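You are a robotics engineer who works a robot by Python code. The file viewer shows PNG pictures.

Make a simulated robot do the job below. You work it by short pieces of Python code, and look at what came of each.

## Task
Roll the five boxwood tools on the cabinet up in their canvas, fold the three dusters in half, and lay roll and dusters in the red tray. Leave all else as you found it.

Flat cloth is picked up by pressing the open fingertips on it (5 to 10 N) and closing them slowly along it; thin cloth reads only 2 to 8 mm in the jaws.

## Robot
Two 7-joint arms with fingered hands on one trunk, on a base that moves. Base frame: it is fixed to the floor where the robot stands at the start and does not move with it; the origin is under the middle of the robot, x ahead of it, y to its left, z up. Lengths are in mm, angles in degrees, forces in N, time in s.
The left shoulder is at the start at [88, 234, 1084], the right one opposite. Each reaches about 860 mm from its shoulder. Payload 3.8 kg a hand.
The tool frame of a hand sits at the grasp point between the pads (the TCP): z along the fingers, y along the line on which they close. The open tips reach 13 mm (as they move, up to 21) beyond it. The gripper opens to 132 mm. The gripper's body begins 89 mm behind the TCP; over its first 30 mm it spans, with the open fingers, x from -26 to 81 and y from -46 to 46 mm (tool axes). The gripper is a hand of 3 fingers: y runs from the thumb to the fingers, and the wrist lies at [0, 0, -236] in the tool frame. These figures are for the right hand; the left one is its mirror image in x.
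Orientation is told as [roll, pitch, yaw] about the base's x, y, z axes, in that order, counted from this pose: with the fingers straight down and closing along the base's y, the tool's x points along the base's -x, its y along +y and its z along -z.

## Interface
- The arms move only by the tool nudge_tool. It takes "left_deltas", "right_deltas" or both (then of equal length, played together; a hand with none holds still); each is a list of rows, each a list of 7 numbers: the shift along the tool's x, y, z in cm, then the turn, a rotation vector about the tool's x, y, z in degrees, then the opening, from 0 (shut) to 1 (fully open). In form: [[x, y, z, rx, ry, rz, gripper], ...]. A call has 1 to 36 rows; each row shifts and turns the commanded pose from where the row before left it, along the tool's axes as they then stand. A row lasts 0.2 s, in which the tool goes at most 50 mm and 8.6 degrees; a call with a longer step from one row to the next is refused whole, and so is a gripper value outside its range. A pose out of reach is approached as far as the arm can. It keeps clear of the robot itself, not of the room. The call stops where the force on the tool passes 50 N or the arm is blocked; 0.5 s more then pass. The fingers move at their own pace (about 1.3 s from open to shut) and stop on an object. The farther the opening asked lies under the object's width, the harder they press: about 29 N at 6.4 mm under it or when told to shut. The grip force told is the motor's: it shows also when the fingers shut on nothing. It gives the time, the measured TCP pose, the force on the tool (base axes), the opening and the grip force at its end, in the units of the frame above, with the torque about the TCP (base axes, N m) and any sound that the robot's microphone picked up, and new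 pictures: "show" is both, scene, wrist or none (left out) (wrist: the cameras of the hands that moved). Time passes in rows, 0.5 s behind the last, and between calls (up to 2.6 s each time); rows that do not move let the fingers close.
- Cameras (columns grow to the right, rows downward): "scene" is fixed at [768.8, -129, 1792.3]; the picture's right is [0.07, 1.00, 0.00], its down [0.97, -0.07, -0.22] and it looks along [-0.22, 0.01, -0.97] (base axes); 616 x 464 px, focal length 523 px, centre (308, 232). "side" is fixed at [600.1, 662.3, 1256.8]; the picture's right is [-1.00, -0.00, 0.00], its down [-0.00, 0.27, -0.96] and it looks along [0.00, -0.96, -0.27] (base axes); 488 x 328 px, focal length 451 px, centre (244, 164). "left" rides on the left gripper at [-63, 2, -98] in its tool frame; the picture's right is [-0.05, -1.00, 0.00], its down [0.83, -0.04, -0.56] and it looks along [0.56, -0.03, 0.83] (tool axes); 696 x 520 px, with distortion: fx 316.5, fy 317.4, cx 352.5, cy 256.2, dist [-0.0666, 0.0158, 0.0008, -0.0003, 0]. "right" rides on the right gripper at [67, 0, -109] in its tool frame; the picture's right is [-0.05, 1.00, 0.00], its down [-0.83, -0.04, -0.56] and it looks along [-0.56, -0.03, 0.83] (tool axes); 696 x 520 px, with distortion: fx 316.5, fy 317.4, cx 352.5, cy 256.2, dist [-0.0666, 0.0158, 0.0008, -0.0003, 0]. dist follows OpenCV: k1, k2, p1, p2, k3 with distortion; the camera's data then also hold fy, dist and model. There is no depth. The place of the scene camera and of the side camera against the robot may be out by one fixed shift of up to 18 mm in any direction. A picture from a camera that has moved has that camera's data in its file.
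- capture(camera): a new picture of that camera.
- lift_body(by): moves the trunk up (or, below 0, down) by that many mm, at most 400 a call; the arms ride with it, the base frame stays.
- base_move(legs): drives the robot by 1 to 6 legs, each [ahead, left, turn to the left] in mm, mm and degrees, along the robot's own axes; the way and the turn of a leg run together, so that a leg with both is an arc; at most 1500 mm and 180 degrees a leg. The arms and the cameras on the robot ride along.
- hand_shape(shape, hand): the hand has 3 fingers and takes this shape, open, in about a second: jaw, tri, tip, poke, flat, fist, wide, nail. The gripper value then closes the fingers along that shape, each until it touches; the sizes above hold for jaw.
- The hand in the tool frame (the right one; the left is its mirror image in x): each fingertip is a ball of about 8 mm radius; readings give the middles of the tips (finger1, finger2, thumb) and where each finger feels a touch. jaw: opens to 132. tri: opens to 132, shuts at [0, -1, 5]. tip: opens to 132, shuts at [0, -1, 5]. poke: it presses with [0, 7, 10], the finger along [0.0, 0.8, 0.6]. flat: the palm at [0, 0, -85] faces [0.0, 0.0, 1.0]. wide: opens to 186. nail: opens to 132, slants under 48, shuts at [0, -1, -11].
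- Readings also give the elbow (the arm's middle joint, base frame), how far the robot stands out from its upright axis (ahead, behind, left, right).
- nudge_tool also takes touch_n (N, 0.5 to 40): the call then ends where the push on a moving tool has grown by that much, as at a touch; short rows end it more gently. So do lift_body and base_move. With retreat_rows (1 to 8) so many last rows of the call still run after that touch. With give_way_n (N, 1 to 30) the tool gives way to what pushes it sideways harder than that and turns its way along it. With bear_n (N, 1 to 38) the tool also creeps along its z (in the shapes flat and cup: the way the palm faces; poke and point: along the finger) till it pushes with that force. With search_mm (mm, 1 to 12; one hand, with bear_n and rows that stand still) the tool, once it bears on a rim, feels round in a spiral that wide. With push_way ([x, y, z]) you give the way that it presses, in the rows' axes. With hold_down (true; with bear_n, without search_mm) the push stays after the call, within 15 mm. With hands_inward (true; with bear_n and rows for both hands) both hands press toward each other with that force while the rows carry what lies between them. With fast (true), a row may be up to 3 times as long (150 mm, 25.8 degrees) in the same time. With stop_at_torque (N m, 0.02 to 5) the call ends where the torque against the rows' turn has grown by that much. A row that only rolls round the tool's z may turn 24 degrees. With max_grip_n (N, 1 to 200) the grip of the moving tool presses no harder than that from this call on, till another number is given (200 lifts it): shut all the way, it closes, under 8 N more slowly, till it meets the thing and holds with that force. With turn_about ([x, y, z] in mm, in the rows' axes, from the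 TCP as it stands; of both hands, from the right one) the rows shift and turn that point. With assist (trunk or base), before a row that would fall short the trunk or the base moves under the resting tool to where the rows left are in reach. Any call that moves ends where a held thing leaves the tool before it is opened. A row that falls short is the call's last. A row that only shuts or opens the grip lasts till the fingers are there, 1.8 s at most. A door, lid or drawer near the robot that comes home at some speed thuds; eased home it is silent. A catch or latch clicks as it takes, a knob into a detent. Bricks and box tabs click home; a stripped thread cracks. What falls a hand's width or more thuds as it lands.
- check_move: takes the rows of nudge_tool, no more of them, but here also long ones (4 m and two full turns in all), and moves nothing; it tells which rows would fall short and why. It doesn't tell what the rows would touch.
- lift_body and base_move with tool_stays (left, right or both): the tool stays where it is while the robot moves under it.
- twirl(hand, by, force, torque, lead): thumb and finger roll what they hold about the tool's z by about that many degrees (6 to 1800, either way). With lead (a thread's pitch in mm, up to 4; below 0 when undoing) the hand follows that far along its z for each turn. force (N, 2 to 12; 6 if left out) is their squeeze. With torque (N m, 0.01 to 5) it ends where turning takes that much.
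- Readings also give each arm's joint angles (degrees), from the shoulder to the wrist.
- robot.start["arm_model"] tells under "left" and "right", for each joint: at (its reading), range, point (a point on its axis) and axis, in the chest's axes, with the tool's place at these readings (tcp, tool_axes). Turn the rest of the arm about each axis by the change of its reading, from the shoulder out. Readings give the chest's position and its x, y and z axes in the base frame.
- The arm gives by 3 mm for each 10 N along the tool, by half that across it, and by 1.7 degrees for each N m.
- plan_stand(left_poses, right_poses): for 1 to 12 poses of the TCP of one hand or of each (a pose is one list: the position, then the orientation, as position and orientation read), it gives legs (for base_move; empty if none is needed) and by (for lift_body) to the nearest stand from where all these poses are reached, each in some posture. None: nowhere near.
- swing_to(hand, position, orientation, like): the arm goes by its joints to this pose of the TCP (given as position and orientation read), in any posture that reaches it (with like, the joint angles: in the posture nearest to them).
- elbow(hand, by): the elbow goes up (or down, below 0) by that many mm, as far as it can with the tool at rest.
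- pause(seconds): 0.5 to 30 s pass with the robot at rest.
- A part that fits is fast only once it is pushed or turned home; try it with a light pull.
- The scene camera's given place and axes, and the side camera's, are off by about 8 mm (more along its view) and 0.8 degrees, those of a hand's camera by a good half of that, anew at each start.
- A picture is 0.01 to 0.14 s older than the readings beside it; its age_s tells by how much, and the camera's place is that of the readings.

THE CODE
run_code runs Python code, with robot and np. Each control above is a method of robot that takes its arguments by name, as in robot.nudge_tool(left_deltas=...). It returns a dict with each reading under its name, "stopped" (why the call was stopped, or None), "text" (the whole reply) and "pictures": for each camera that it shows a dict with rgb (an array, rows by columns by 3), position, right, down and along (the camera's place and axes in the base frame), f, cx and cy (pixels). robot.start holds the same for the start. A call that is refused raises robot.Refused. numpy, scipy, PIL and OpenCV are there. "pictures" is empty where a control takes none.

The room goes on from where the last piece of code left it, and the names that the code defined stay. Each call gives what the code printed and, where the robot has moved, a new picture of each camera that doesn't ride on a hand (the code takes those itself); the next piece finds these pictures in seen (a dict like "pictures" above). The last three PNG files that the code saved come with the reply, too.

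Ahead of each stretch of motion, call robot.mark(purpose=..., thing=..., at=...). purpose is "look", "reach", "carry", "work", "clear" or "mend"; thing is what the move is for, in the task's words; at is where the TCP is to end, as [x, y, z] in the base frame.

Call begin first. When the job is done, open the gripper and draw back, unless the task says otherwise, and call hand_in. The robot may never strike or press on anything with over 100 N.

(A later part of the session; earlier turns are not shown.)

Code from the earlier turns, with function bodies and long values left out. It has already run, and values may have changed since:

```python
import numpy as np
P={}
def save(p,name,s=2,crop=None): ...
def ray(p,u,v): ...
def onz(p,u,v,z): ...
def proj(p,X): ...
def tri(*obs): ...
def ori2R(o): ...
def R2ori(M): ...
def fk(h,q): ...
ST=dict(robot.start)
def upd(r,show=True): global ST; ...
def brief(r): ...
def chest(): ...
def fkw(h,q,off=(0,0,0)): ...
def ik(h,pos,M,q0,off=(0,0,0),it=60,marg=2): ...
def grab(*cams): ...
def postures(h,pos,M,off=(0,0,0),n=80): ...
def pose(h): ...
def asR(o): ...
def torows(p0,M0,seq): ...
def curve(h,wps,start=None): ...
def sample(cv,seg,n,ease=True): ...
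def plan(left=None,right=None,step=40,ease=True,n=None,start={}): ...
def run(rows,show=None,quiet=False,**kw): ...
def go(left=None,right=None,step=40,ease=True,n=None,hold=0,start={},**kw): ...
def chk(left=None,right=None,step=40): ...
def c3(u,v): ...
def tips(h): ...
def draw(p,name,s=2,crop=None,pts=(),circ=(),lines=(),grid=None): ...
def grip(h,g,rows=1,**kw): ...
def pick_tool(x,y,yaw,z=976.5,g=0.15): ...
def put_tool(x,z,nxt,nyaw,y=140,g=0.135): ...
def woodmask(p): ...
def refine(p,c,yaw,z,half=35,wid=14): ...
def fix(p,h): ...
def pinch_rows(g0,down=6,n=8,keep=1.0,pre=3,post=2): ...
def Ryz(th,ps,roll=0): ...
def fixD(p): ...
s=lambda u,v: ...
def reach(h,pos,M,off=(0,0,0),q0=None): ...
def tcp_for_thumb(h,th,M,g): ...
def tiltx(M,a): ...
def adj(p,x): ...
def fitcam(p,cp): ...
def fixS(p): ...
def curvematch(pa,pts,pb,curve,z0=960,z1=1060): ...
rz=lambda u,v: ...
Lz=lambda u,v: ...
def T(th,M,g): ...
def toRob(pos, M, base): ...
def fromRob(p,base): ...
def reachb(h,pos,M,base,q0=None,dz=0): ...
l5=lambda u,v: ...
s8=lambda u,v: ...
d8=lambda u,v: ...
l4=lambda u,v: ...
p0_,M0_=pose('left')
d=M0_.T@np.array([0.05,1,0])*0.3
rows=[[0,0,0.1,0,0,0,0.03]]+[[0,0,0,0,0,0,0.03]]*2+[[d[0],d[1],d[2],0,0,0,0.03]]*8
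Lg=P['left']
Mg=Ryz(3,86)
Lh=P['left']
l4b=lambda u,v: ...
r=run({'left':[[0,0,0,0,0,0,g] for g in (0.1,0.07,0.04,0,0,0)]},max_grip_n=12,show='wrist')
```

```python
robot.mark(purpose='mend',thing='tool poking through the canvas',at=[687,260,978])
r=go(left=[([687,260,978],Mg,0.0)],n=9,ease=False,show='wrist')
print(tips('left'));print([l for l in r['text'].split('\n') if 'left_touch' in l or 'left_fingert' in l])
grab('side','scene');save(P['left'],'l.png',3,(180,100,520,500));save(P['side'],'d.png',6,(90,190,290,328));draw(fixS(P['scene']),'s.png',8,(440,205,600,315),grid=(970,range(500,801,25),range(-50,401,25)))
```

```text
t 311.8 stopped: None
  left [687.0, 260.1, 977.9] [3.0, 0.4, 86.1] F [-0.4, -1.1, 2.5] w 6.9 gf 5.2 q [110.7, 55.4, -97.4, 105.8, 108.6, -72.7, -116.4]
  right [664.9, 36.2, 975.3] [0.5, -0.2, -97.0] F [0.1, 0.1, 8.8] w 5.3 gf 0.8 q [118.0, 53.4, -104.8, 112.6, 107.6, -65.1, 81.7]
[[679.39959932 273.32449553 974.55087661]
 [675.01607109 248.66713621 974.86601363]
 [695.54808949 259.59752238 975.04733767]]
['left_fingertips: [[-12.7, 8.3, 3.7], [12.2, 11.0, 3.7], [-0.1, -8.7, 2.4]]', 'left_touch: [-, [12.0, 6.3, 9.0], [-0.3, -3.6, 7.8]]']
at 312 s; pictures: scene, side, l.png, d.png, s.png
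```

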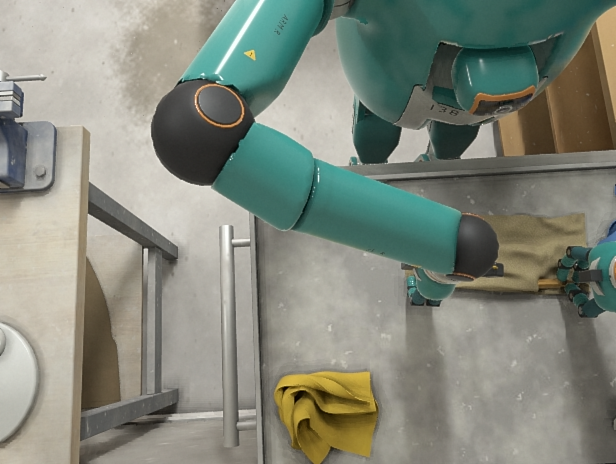

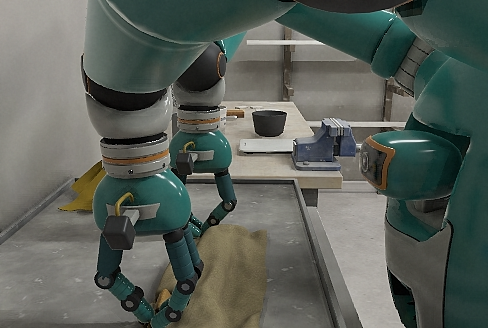

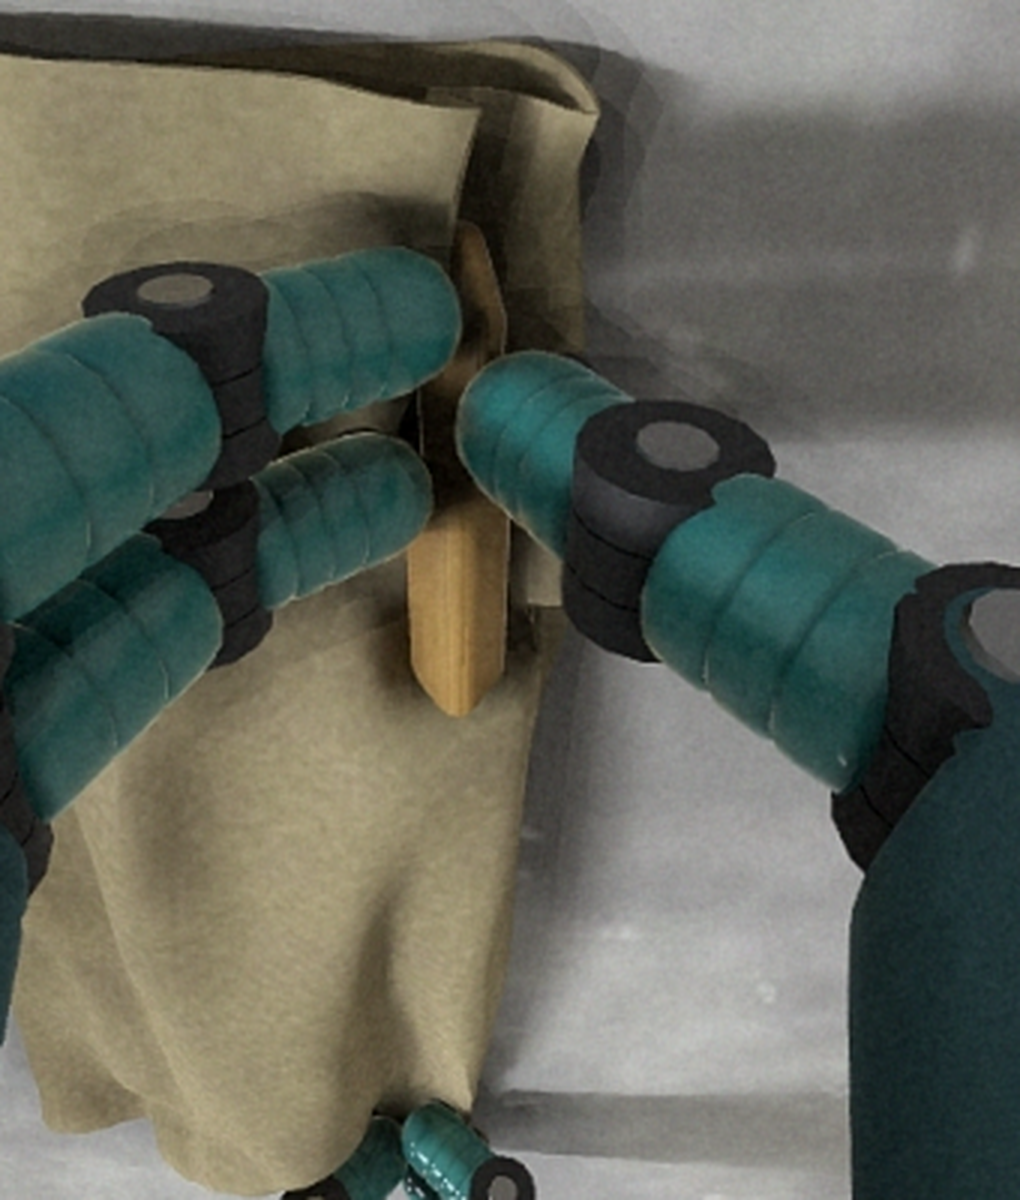

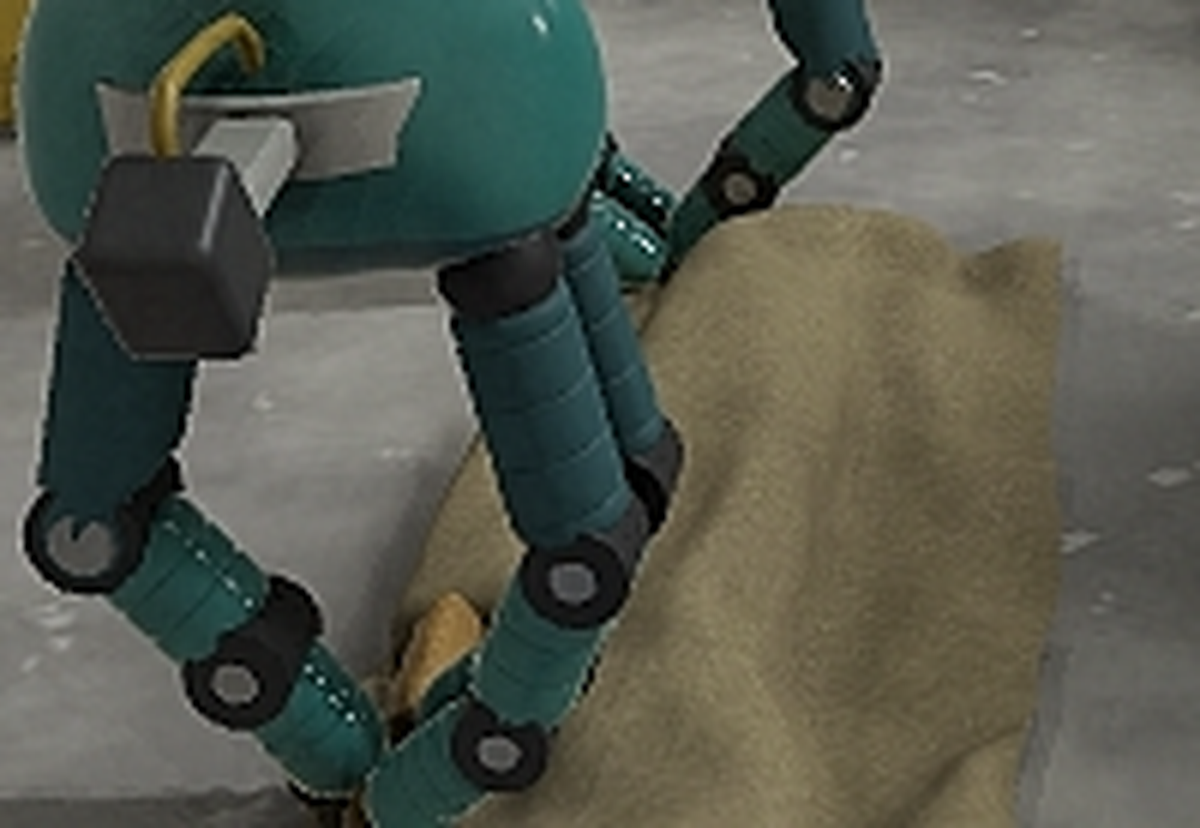

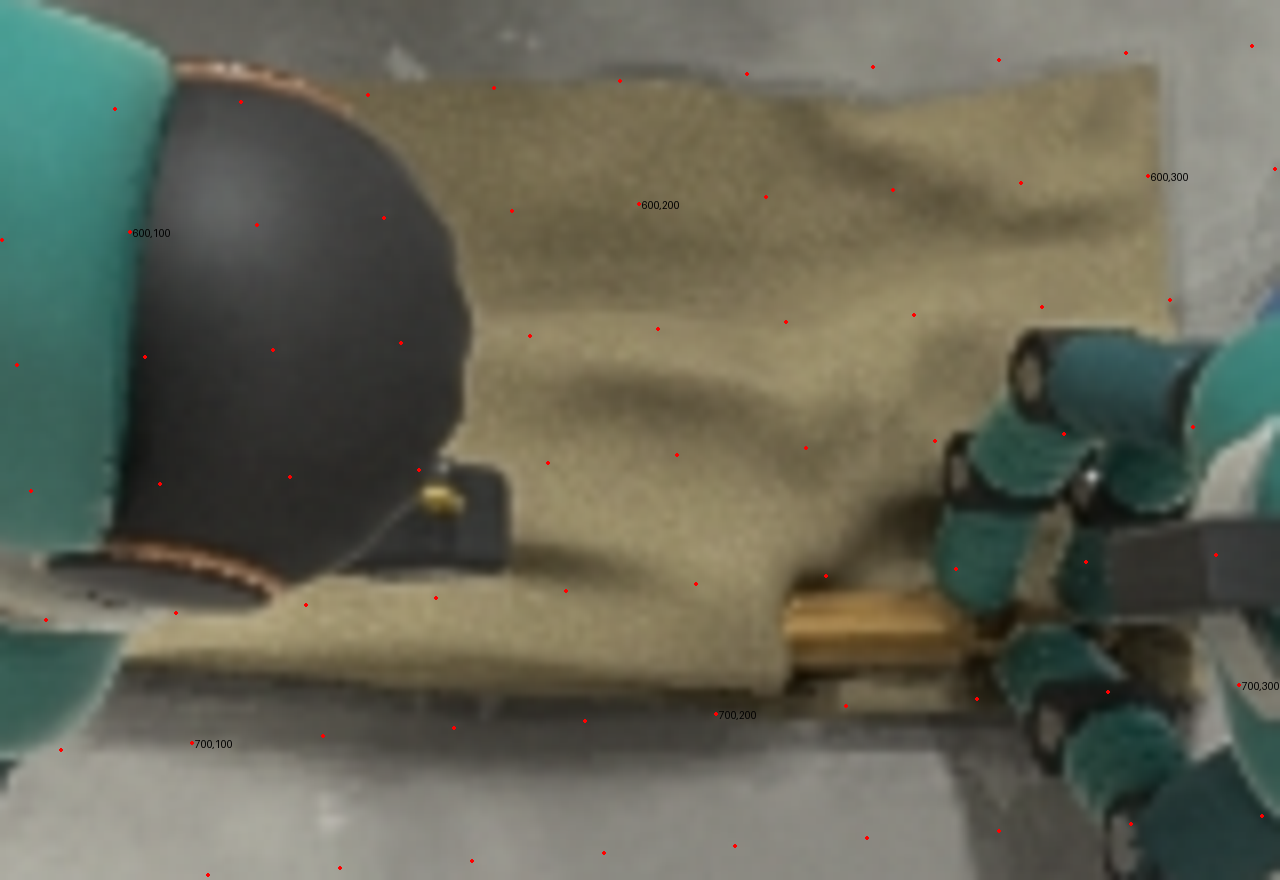

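```python
robot.mark(purpose='mend',thing='tool poking through the canvas',at=[688,296,976])
r=go(left=[([688.5,296,976.3],Mg,0.0)],n=9,ease=False,show='wrist')
print(tips('left'));print([l for l in r['text'].split('\n') if 'left_touch' in l or 'left_fingert' in l])
grab('side','scene');save(P['left'],'l.png',3,(180,100,520,500));draw(fixS(P['scene']),'s.png',8,(456,205,616,315),grid=(970,range(500,801,25),range(-50,401,25)))
```

```text
t 314.3 stopped: None
  left [687.9, 296.2, 976.0] [2.9, -0.1, 86.2] F [0.4, -0.6, 1.5] w 4.6 gf 5.2 q [110.3, 60.4, -99.0, 107.6, 107.9, -72.7, -119.9]
  right [665.0, 36.2, 975.3] [0.4, -0.2, -97.0] F [-0.1, 0.1, 8.6] w 5.3 gf 0.7 q [118.0, 53.5, -104.8, 112.6, 107.6, -65.1, 81.7]
[[681.78022614 308.54011991 971.76563954]
 [678.94983376 284.37187398 973.28707554]
 [694.83300765 295.34327567 973.34304152]]
['left_fingertips: [[-11.9, 6.7, 4.6], [12.4, 8.0, 3.1], [0.4, -7.1, 2.3]]', 'left_touch: [-, [15.7, 5.4, 12.4], [3.8, -1.4, 6.9]]']
at 315 s; pictures: scene, side, l.png, s.png
```

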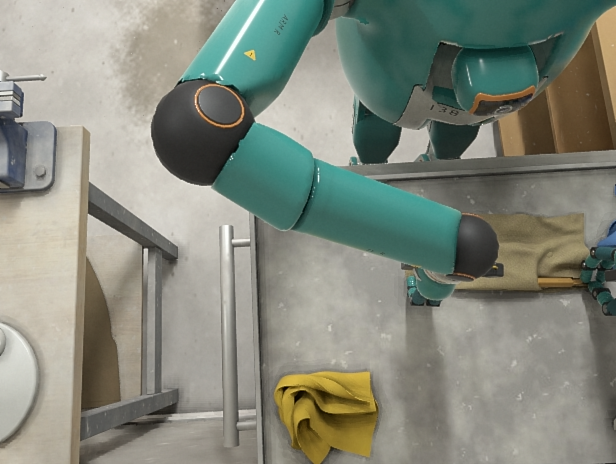

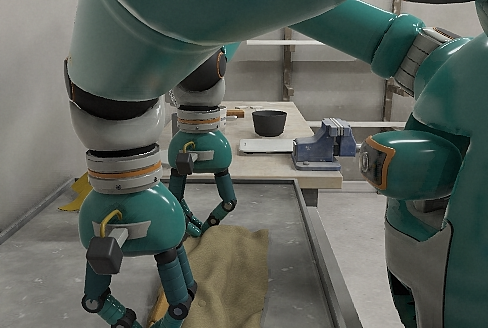

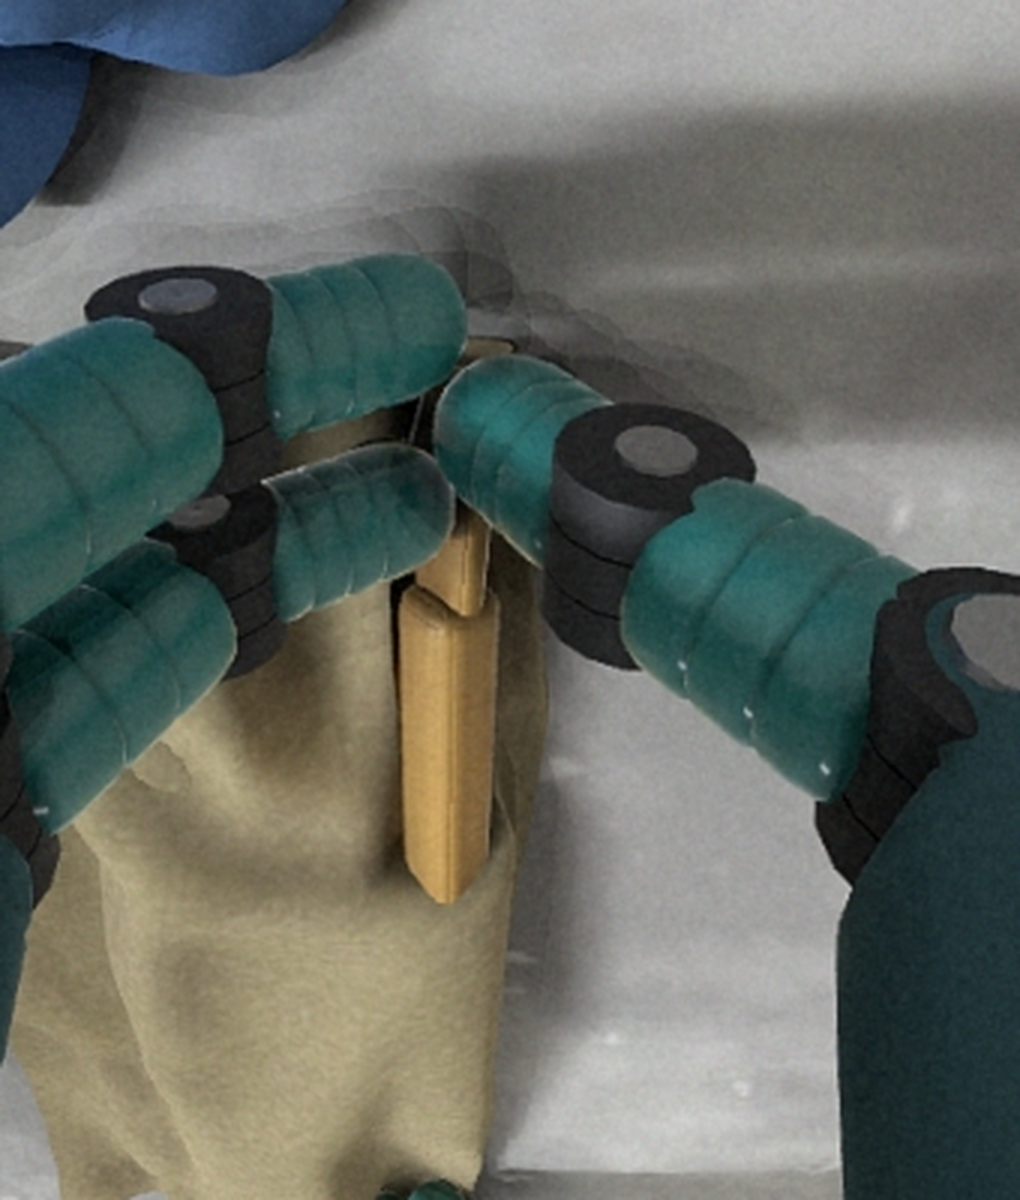

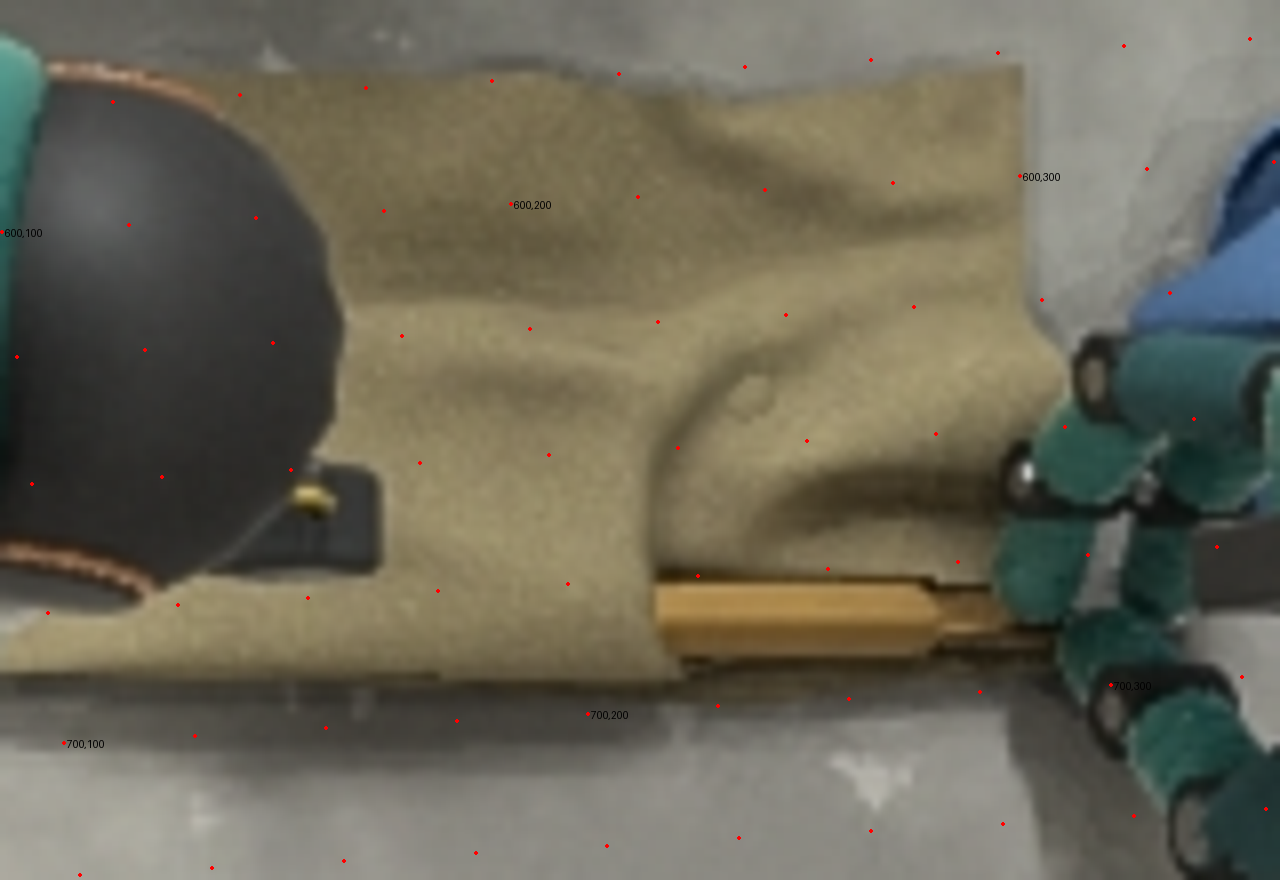

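```python
robot.mark(purpose='mend',thing='tool poking through the canvas',at=[685,256,973])
Mg=Ryz(0,86)
r=go(left=[([688,294,986],Ryz(2,86),0.1),([685,256,990],Mg,0.19)],step=14,hold=1,show='wrist')
Li=P['left'];draw(fix(Li,'left'),'l.png',4,(220,120,500,400),grid=(968,range(660,721,10),range(220,301,10)))
```

```text
t 316.2 stopped: None
  left [685.5, 256.1, 989.6] [0.1, 0.3, 85.8] F [0.0, 0.0, 0.1] w 25.1 gf 0.1 q [112.1, 56.3, -96.7, 108.6, 106.7, -72.3, -113.9]
  right [665.0, 36.1, 975.3] [0.4, -0.2, -97.0] F [-0.1, 0.3, 8.5] w 5.3 gf 0.6 q [117.9, 53.5, -104.8, 112.6, 107.5, -65.1, 81.7]
at 316 s; pictures: scene, side, l.png
```

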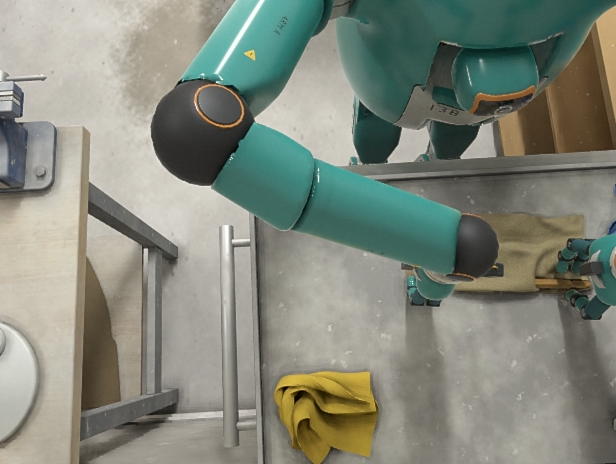

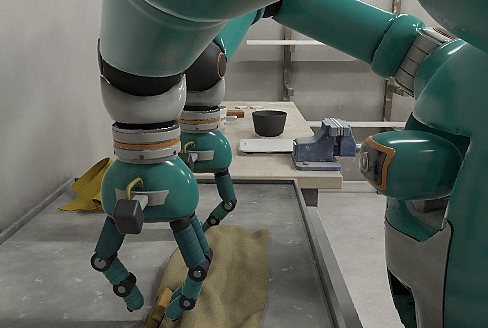

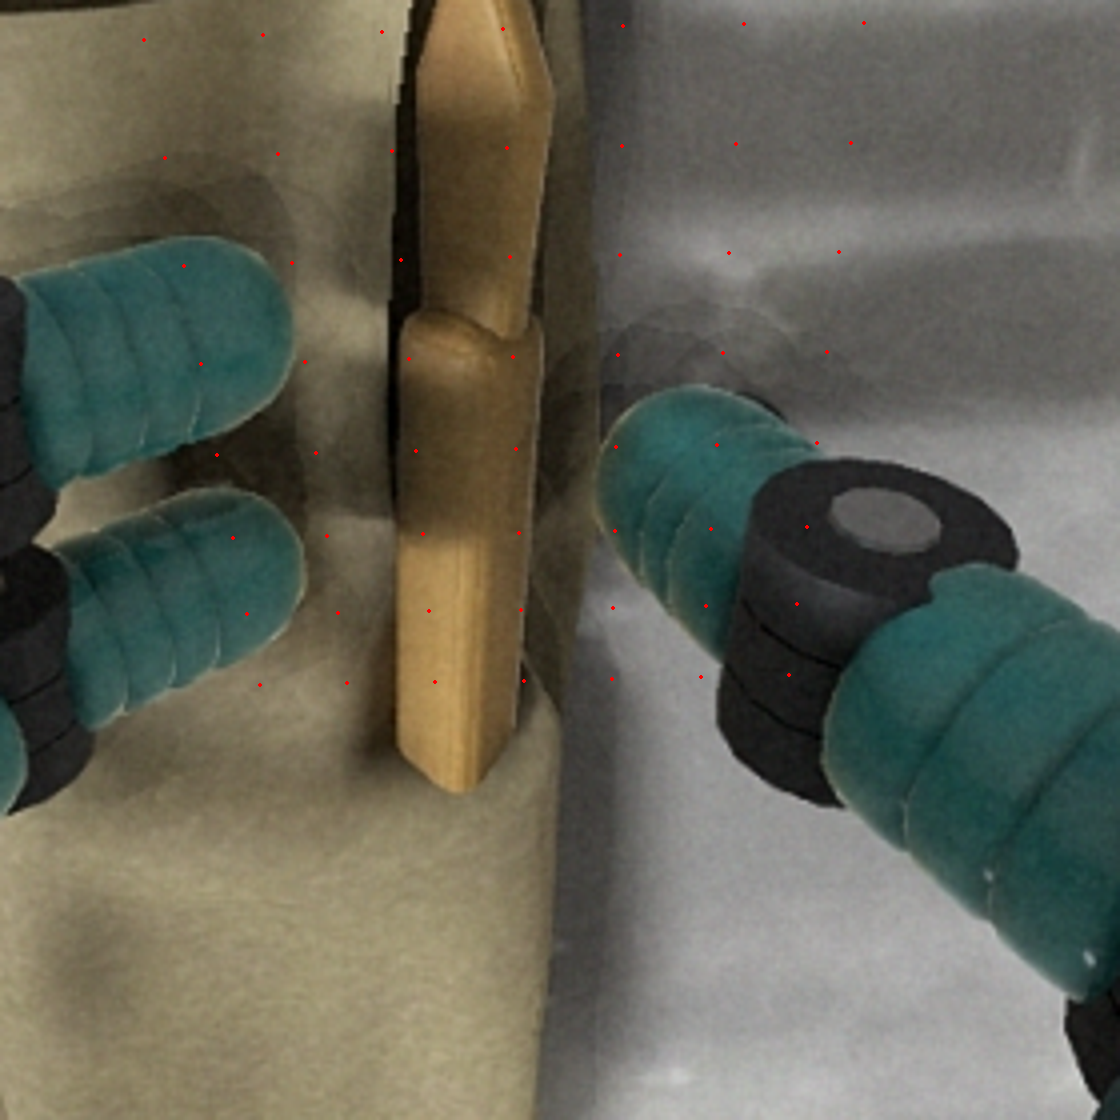

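```python
robot.mark(purpose='mend',thing='tool poking through the canvas',at=[685,253,973])
r=go(left=[([685.3,253,981],Mg,0.175),([685.3,253,972.5],Mg,0.165)],n=5,ease=False,touch_n=5)
print(tips('left'))
r=run({'left':[[0,0,0,0,0,0,0.0]]},max_grip_n=20,show='wrist')
print(tips('left'));print([l for l in r['text'].split('\n') if 'left_touch' in l or 'left_fingert' in l])
save(P['left'],'l.png',4,(220,120,500,400))
```

```text
t 317.7 stopped: None
  left [685.4, 253.3, 973.2] [0.1, -0.1, 86.2] F [0.2, 0.3, 2.7] w 22.3 gf 0.0 q [112.2, 54.9, -98.8, 108.7, 105.5, -70.3, -112.4]
  right [665.0, 36.1, 975.3] [0.4, -0.2, -97.0] F [0.0, 0.4, 8.7] w 5.3 gf 0.7 q [118.2, 53.7, -104.7, 112.8, 107.5, -65.2, 81.8]
[[667.43449071 266.62929832 967.85394705]
 [667.84793561 242.64729516 968.9087397 ]
 [705.65546715 252.0619122  969.16475661]]
t 318.6 stopped: None
  left [684.7, 253.1, 973.5] [0.1, -0.1, 86.2] F [-1.0, -0.1, 3.9] w 7.6 gf 0.1 q [112.2, 55.0, -98.8, 108.8, 105.6, -70.3, -112.3]
  right [664.9, 36.1, 975.3] [0.4, -0.2, -97.0] F [0.3, 0.5, 8.3] w 5.3 gf 0.2 q [118.2, 53.7, -104.7, 112.8, 107.5, -65.3, 81.8]
[[675.25425561 266.46616256 967.34016141]
 [673.75748739 242.41181386 967.69792325]
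 [702.5717254  252.22312204 968.06929872]]
['left_fingertips: [[-12.7, 10.3, 6.2], [11.4, 10.2, 5.8], [-0.3, -17.9, 5.4]]', 'left_touch: [-, -, [0.0, -10.2, 6.2]]']
at 319 s; pictures: scene, side, l.png
```

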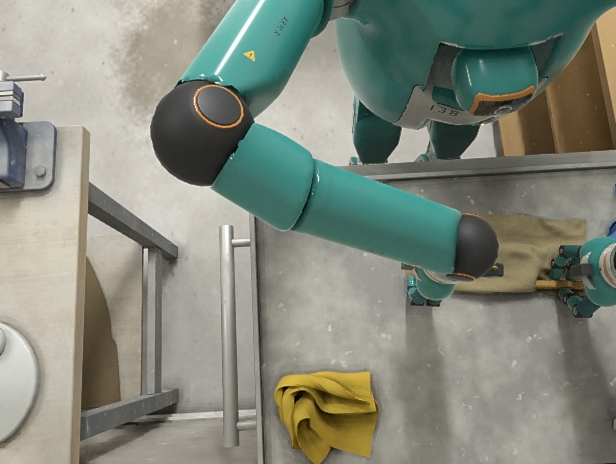

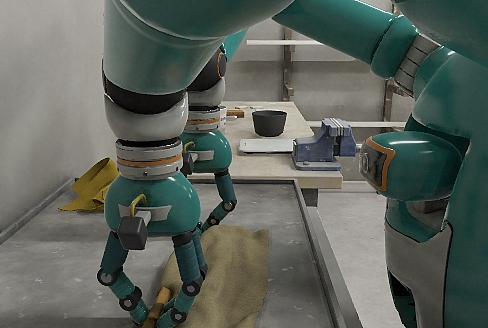

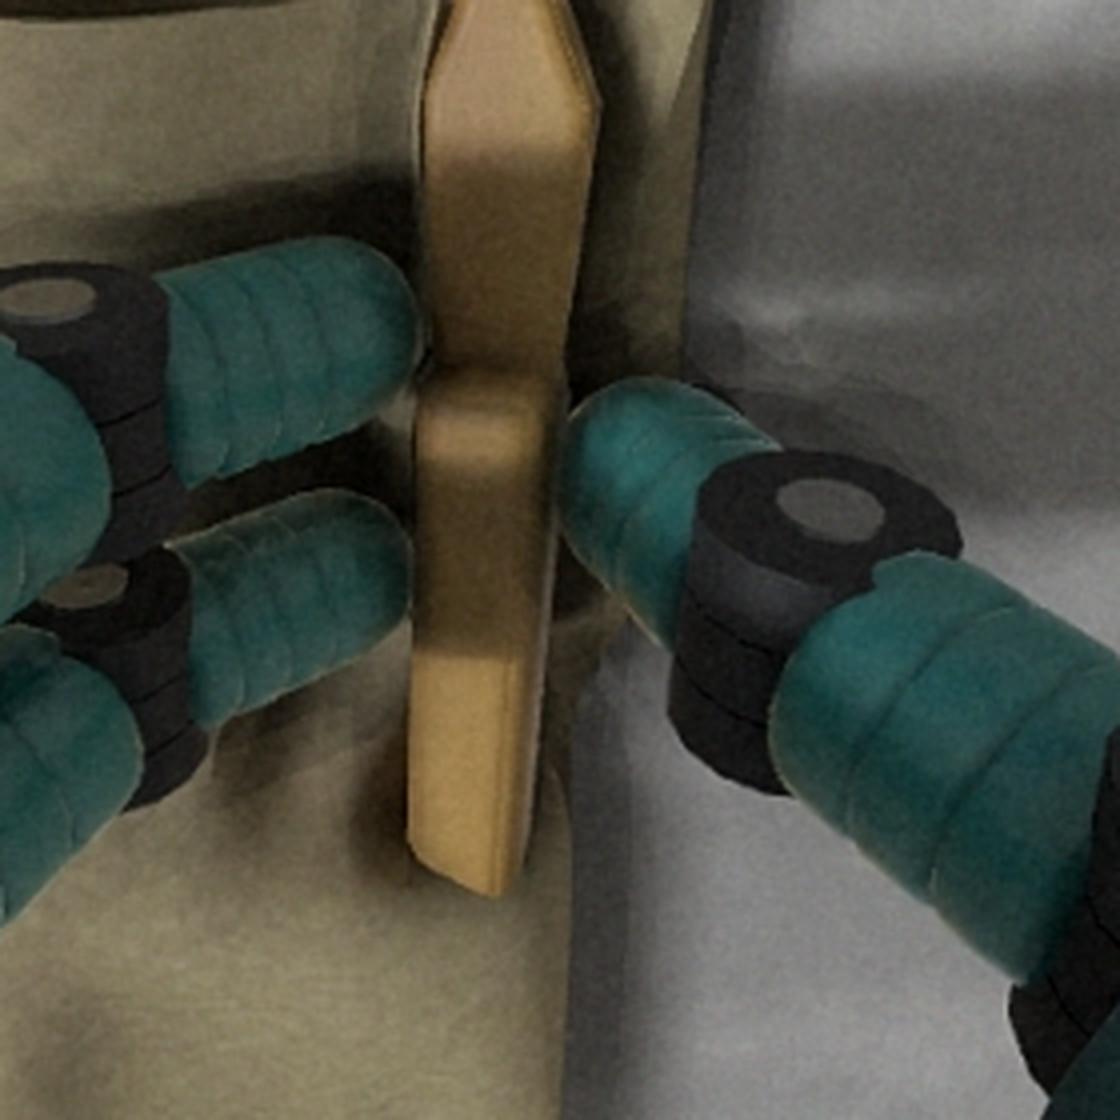

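```python
robot.mark(purpose='mend',thing='tool poking through the canvas',at=[688,275,982])
r=run({'left':[[0,0,0,0,0,0,0.0]]*1+[[0,0,-0.15,0,0,0,0.0]]*3},quiet=True)
print(ST['left_grip_width'],ST['left_finger_force'],[l for l in r['text'].split('\n') if 'left_touch' in l or 'left_fingert' in l])
r=go(left=[([688,278,981],Mg,0.0)],n=6,show='wrist')
print([l for l in r['text'].split('\n') if 'left_touch' in l or 'left_fingert' in l])
grab('side','scene');save(P['left'],'l.png',2);draw(fixS(P['scene']),'s.png',8,(456,205,616,315),grid=(970,range(500,801,25),range(-50,401,25)))
```

```text
7.6 20.1 ['left_fingertips: [[-11.8, 8.2, 5.9], [12.1, 8.3, 4.5], [0.2, -15.7, 3.7]]', 'left_touch: [[-9.4, 3.0, 5.9], [10.4, 2.6, 4.1], [0.1, -10.0, 4.5]]']
t 321.3 stopped: None
  left [688.1, 277.4, 980.9] [0.1, -0.2, 86.2] F [-0.2, -0.1, -0.4] w 7.6 gf 20.0 q [111.8, 58.9, -98.3, 109.6, 105.7, -71.6, -115.3]
  right [665.0, 36.2, 975.2] [0.4, -0.2, -97.0] F [0.0, -0.2, 8.9] w 5.3 gf 0.6 q [118.2, 53.6, -104.6, 112.8, 107.5, -65.3, 81.8]
['left_fingertips: [[-11.8, 8.2, 5.9], [12.1, 8.3, 4.5], [0.2, -15.7, 3.7]]', 'left_touch: [[-9.7, 2.9, 4.4], [11.1, 2.0, 4.2], [0.1, -9.8, 4.9]]']
at 322 s; pictures: scene, side, l.png, s.png
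```

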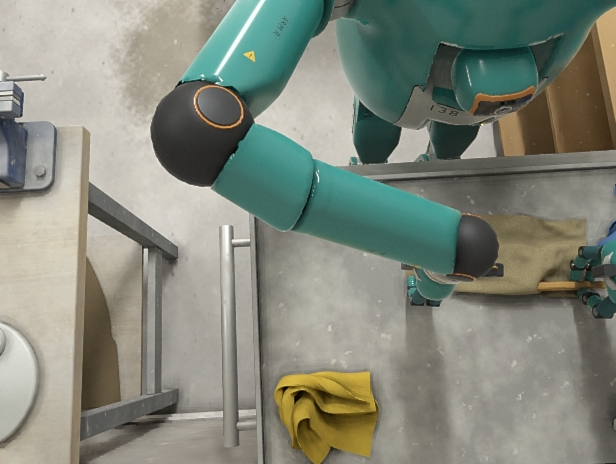

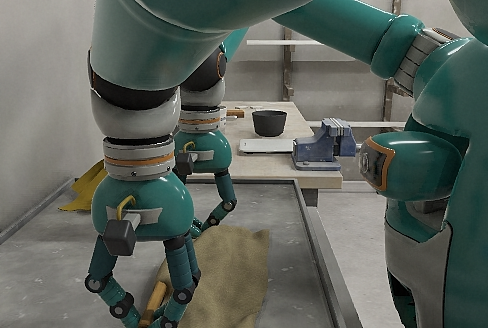

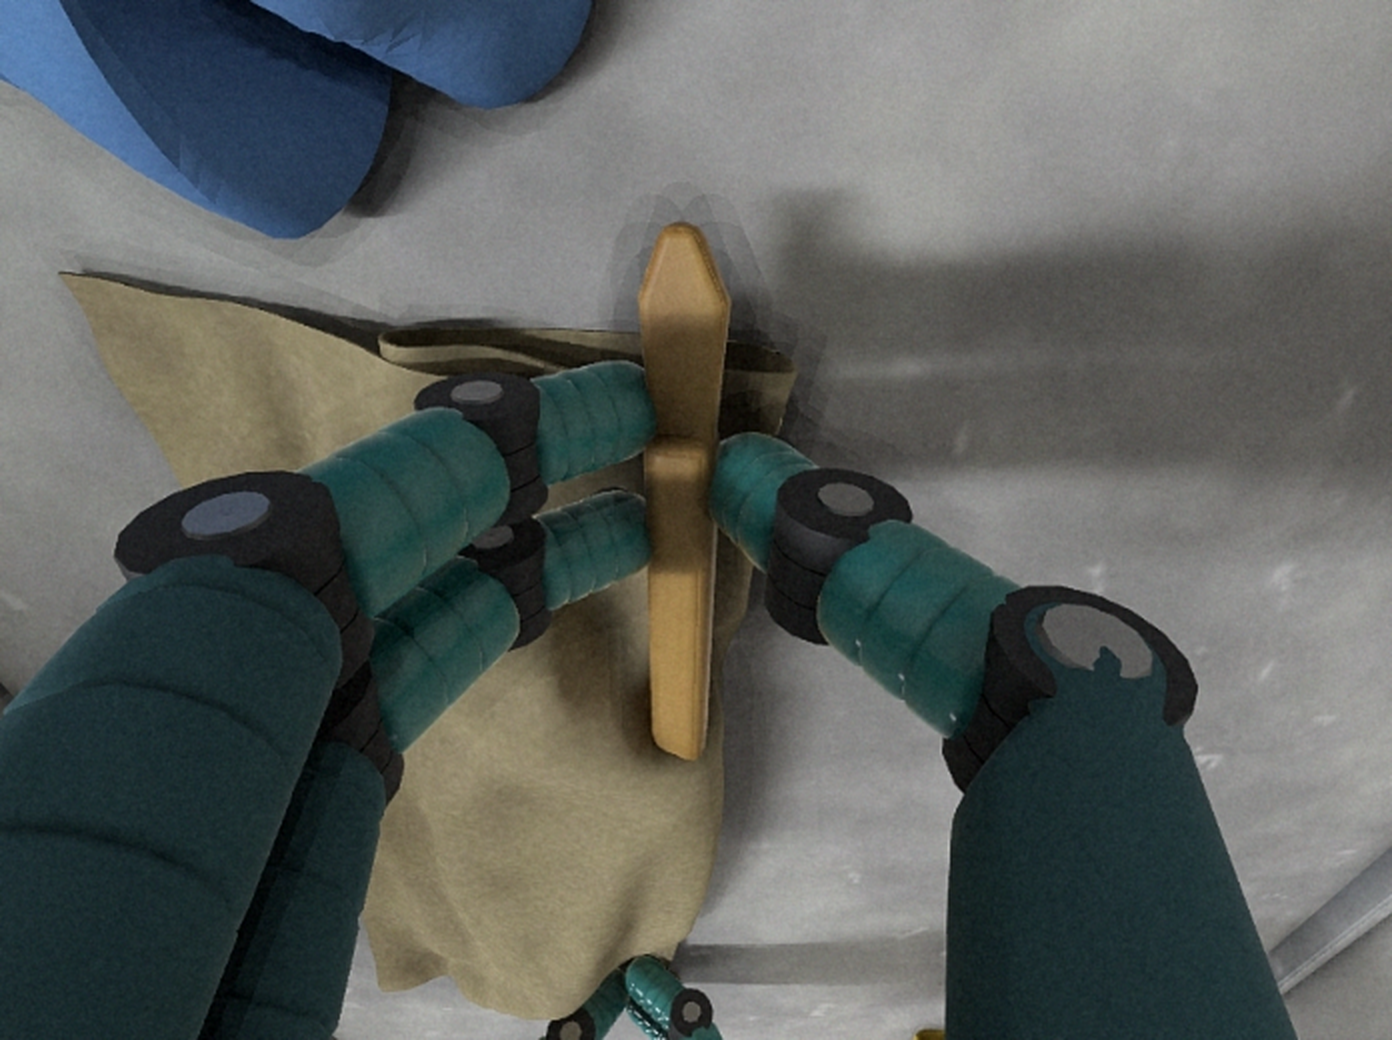

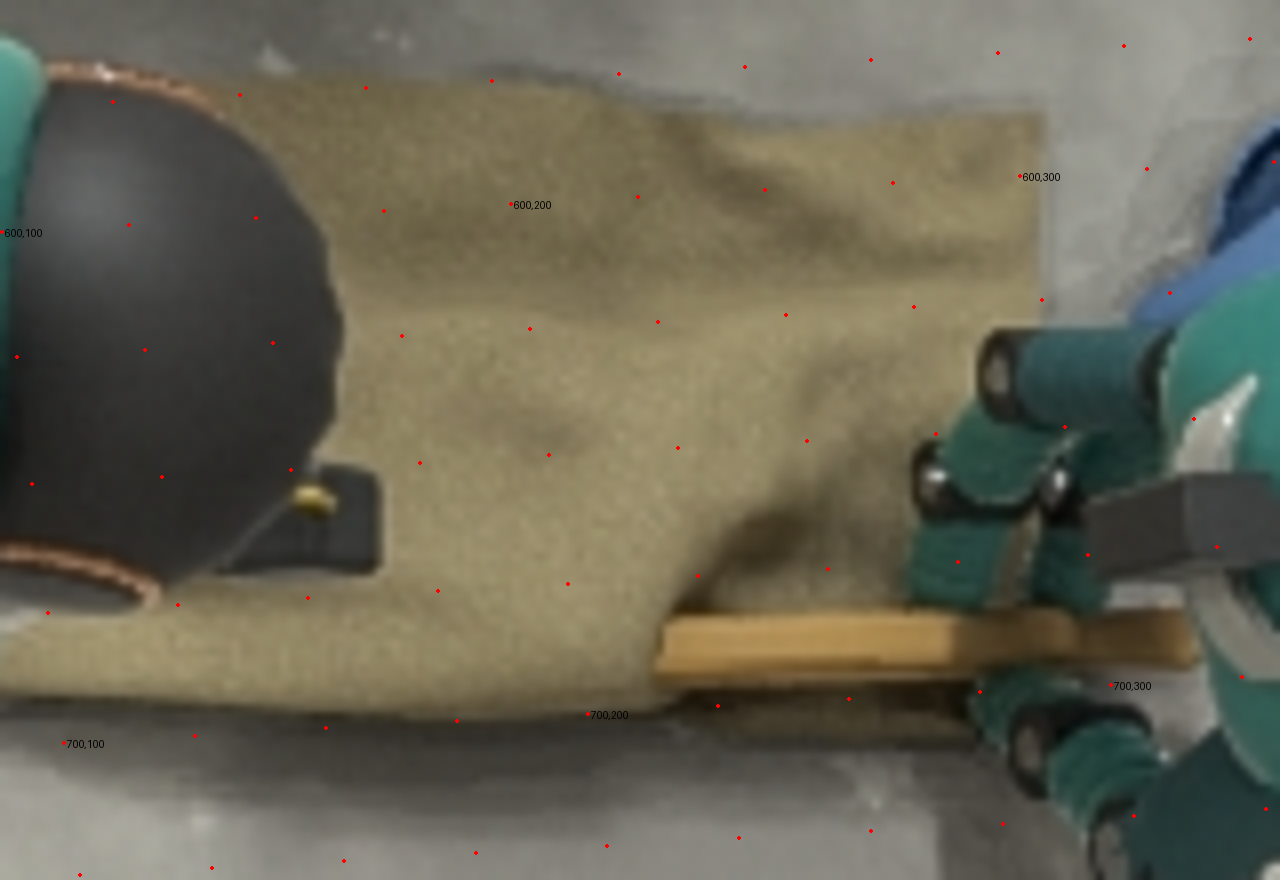

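```python
robot.mark(purpose='mend',thing='roll, off the poking tool',at=[661,-52,975])
p0_,M0_=pose('right')
d=M0_.T@np.array([-4,-88,0])/10/12
r=run({'right':[[d[0],d[1],d[2],0,0,0,0.06]]*12},bear_n=8,hold_down=True)
grab('side','scene','left','right');save(P['left'],'l.png',2);draw(fixS(P['scene']),'s.png',4,(340,150,616,400),grid=(965,range(500,801,50),range(-100,401,50)));save(P['right'],'r.png',2)
```

```text
t 324.4 stopped: None
  left [688.0, 277.7, 981.0] [0.0, -0.1, 85.7] F [0.1, -0.3, -0.2] w 7.6 gf 20.2 q [111.8, 59.0, -98.3, 109.7, 105.6, -71.6, -115.7]
  right [661.8, -50.1, 975.4] [0.5, -0.1, -97.0] F [0.1, 2.1, 8.3] w 5.3 gf 1.2 q [115.9, 68.2, -106.4, 118.3, 104.6, -66.8, 73.1]
at 324 s; pictures: scene, side, l.png, s.png, r.png
```

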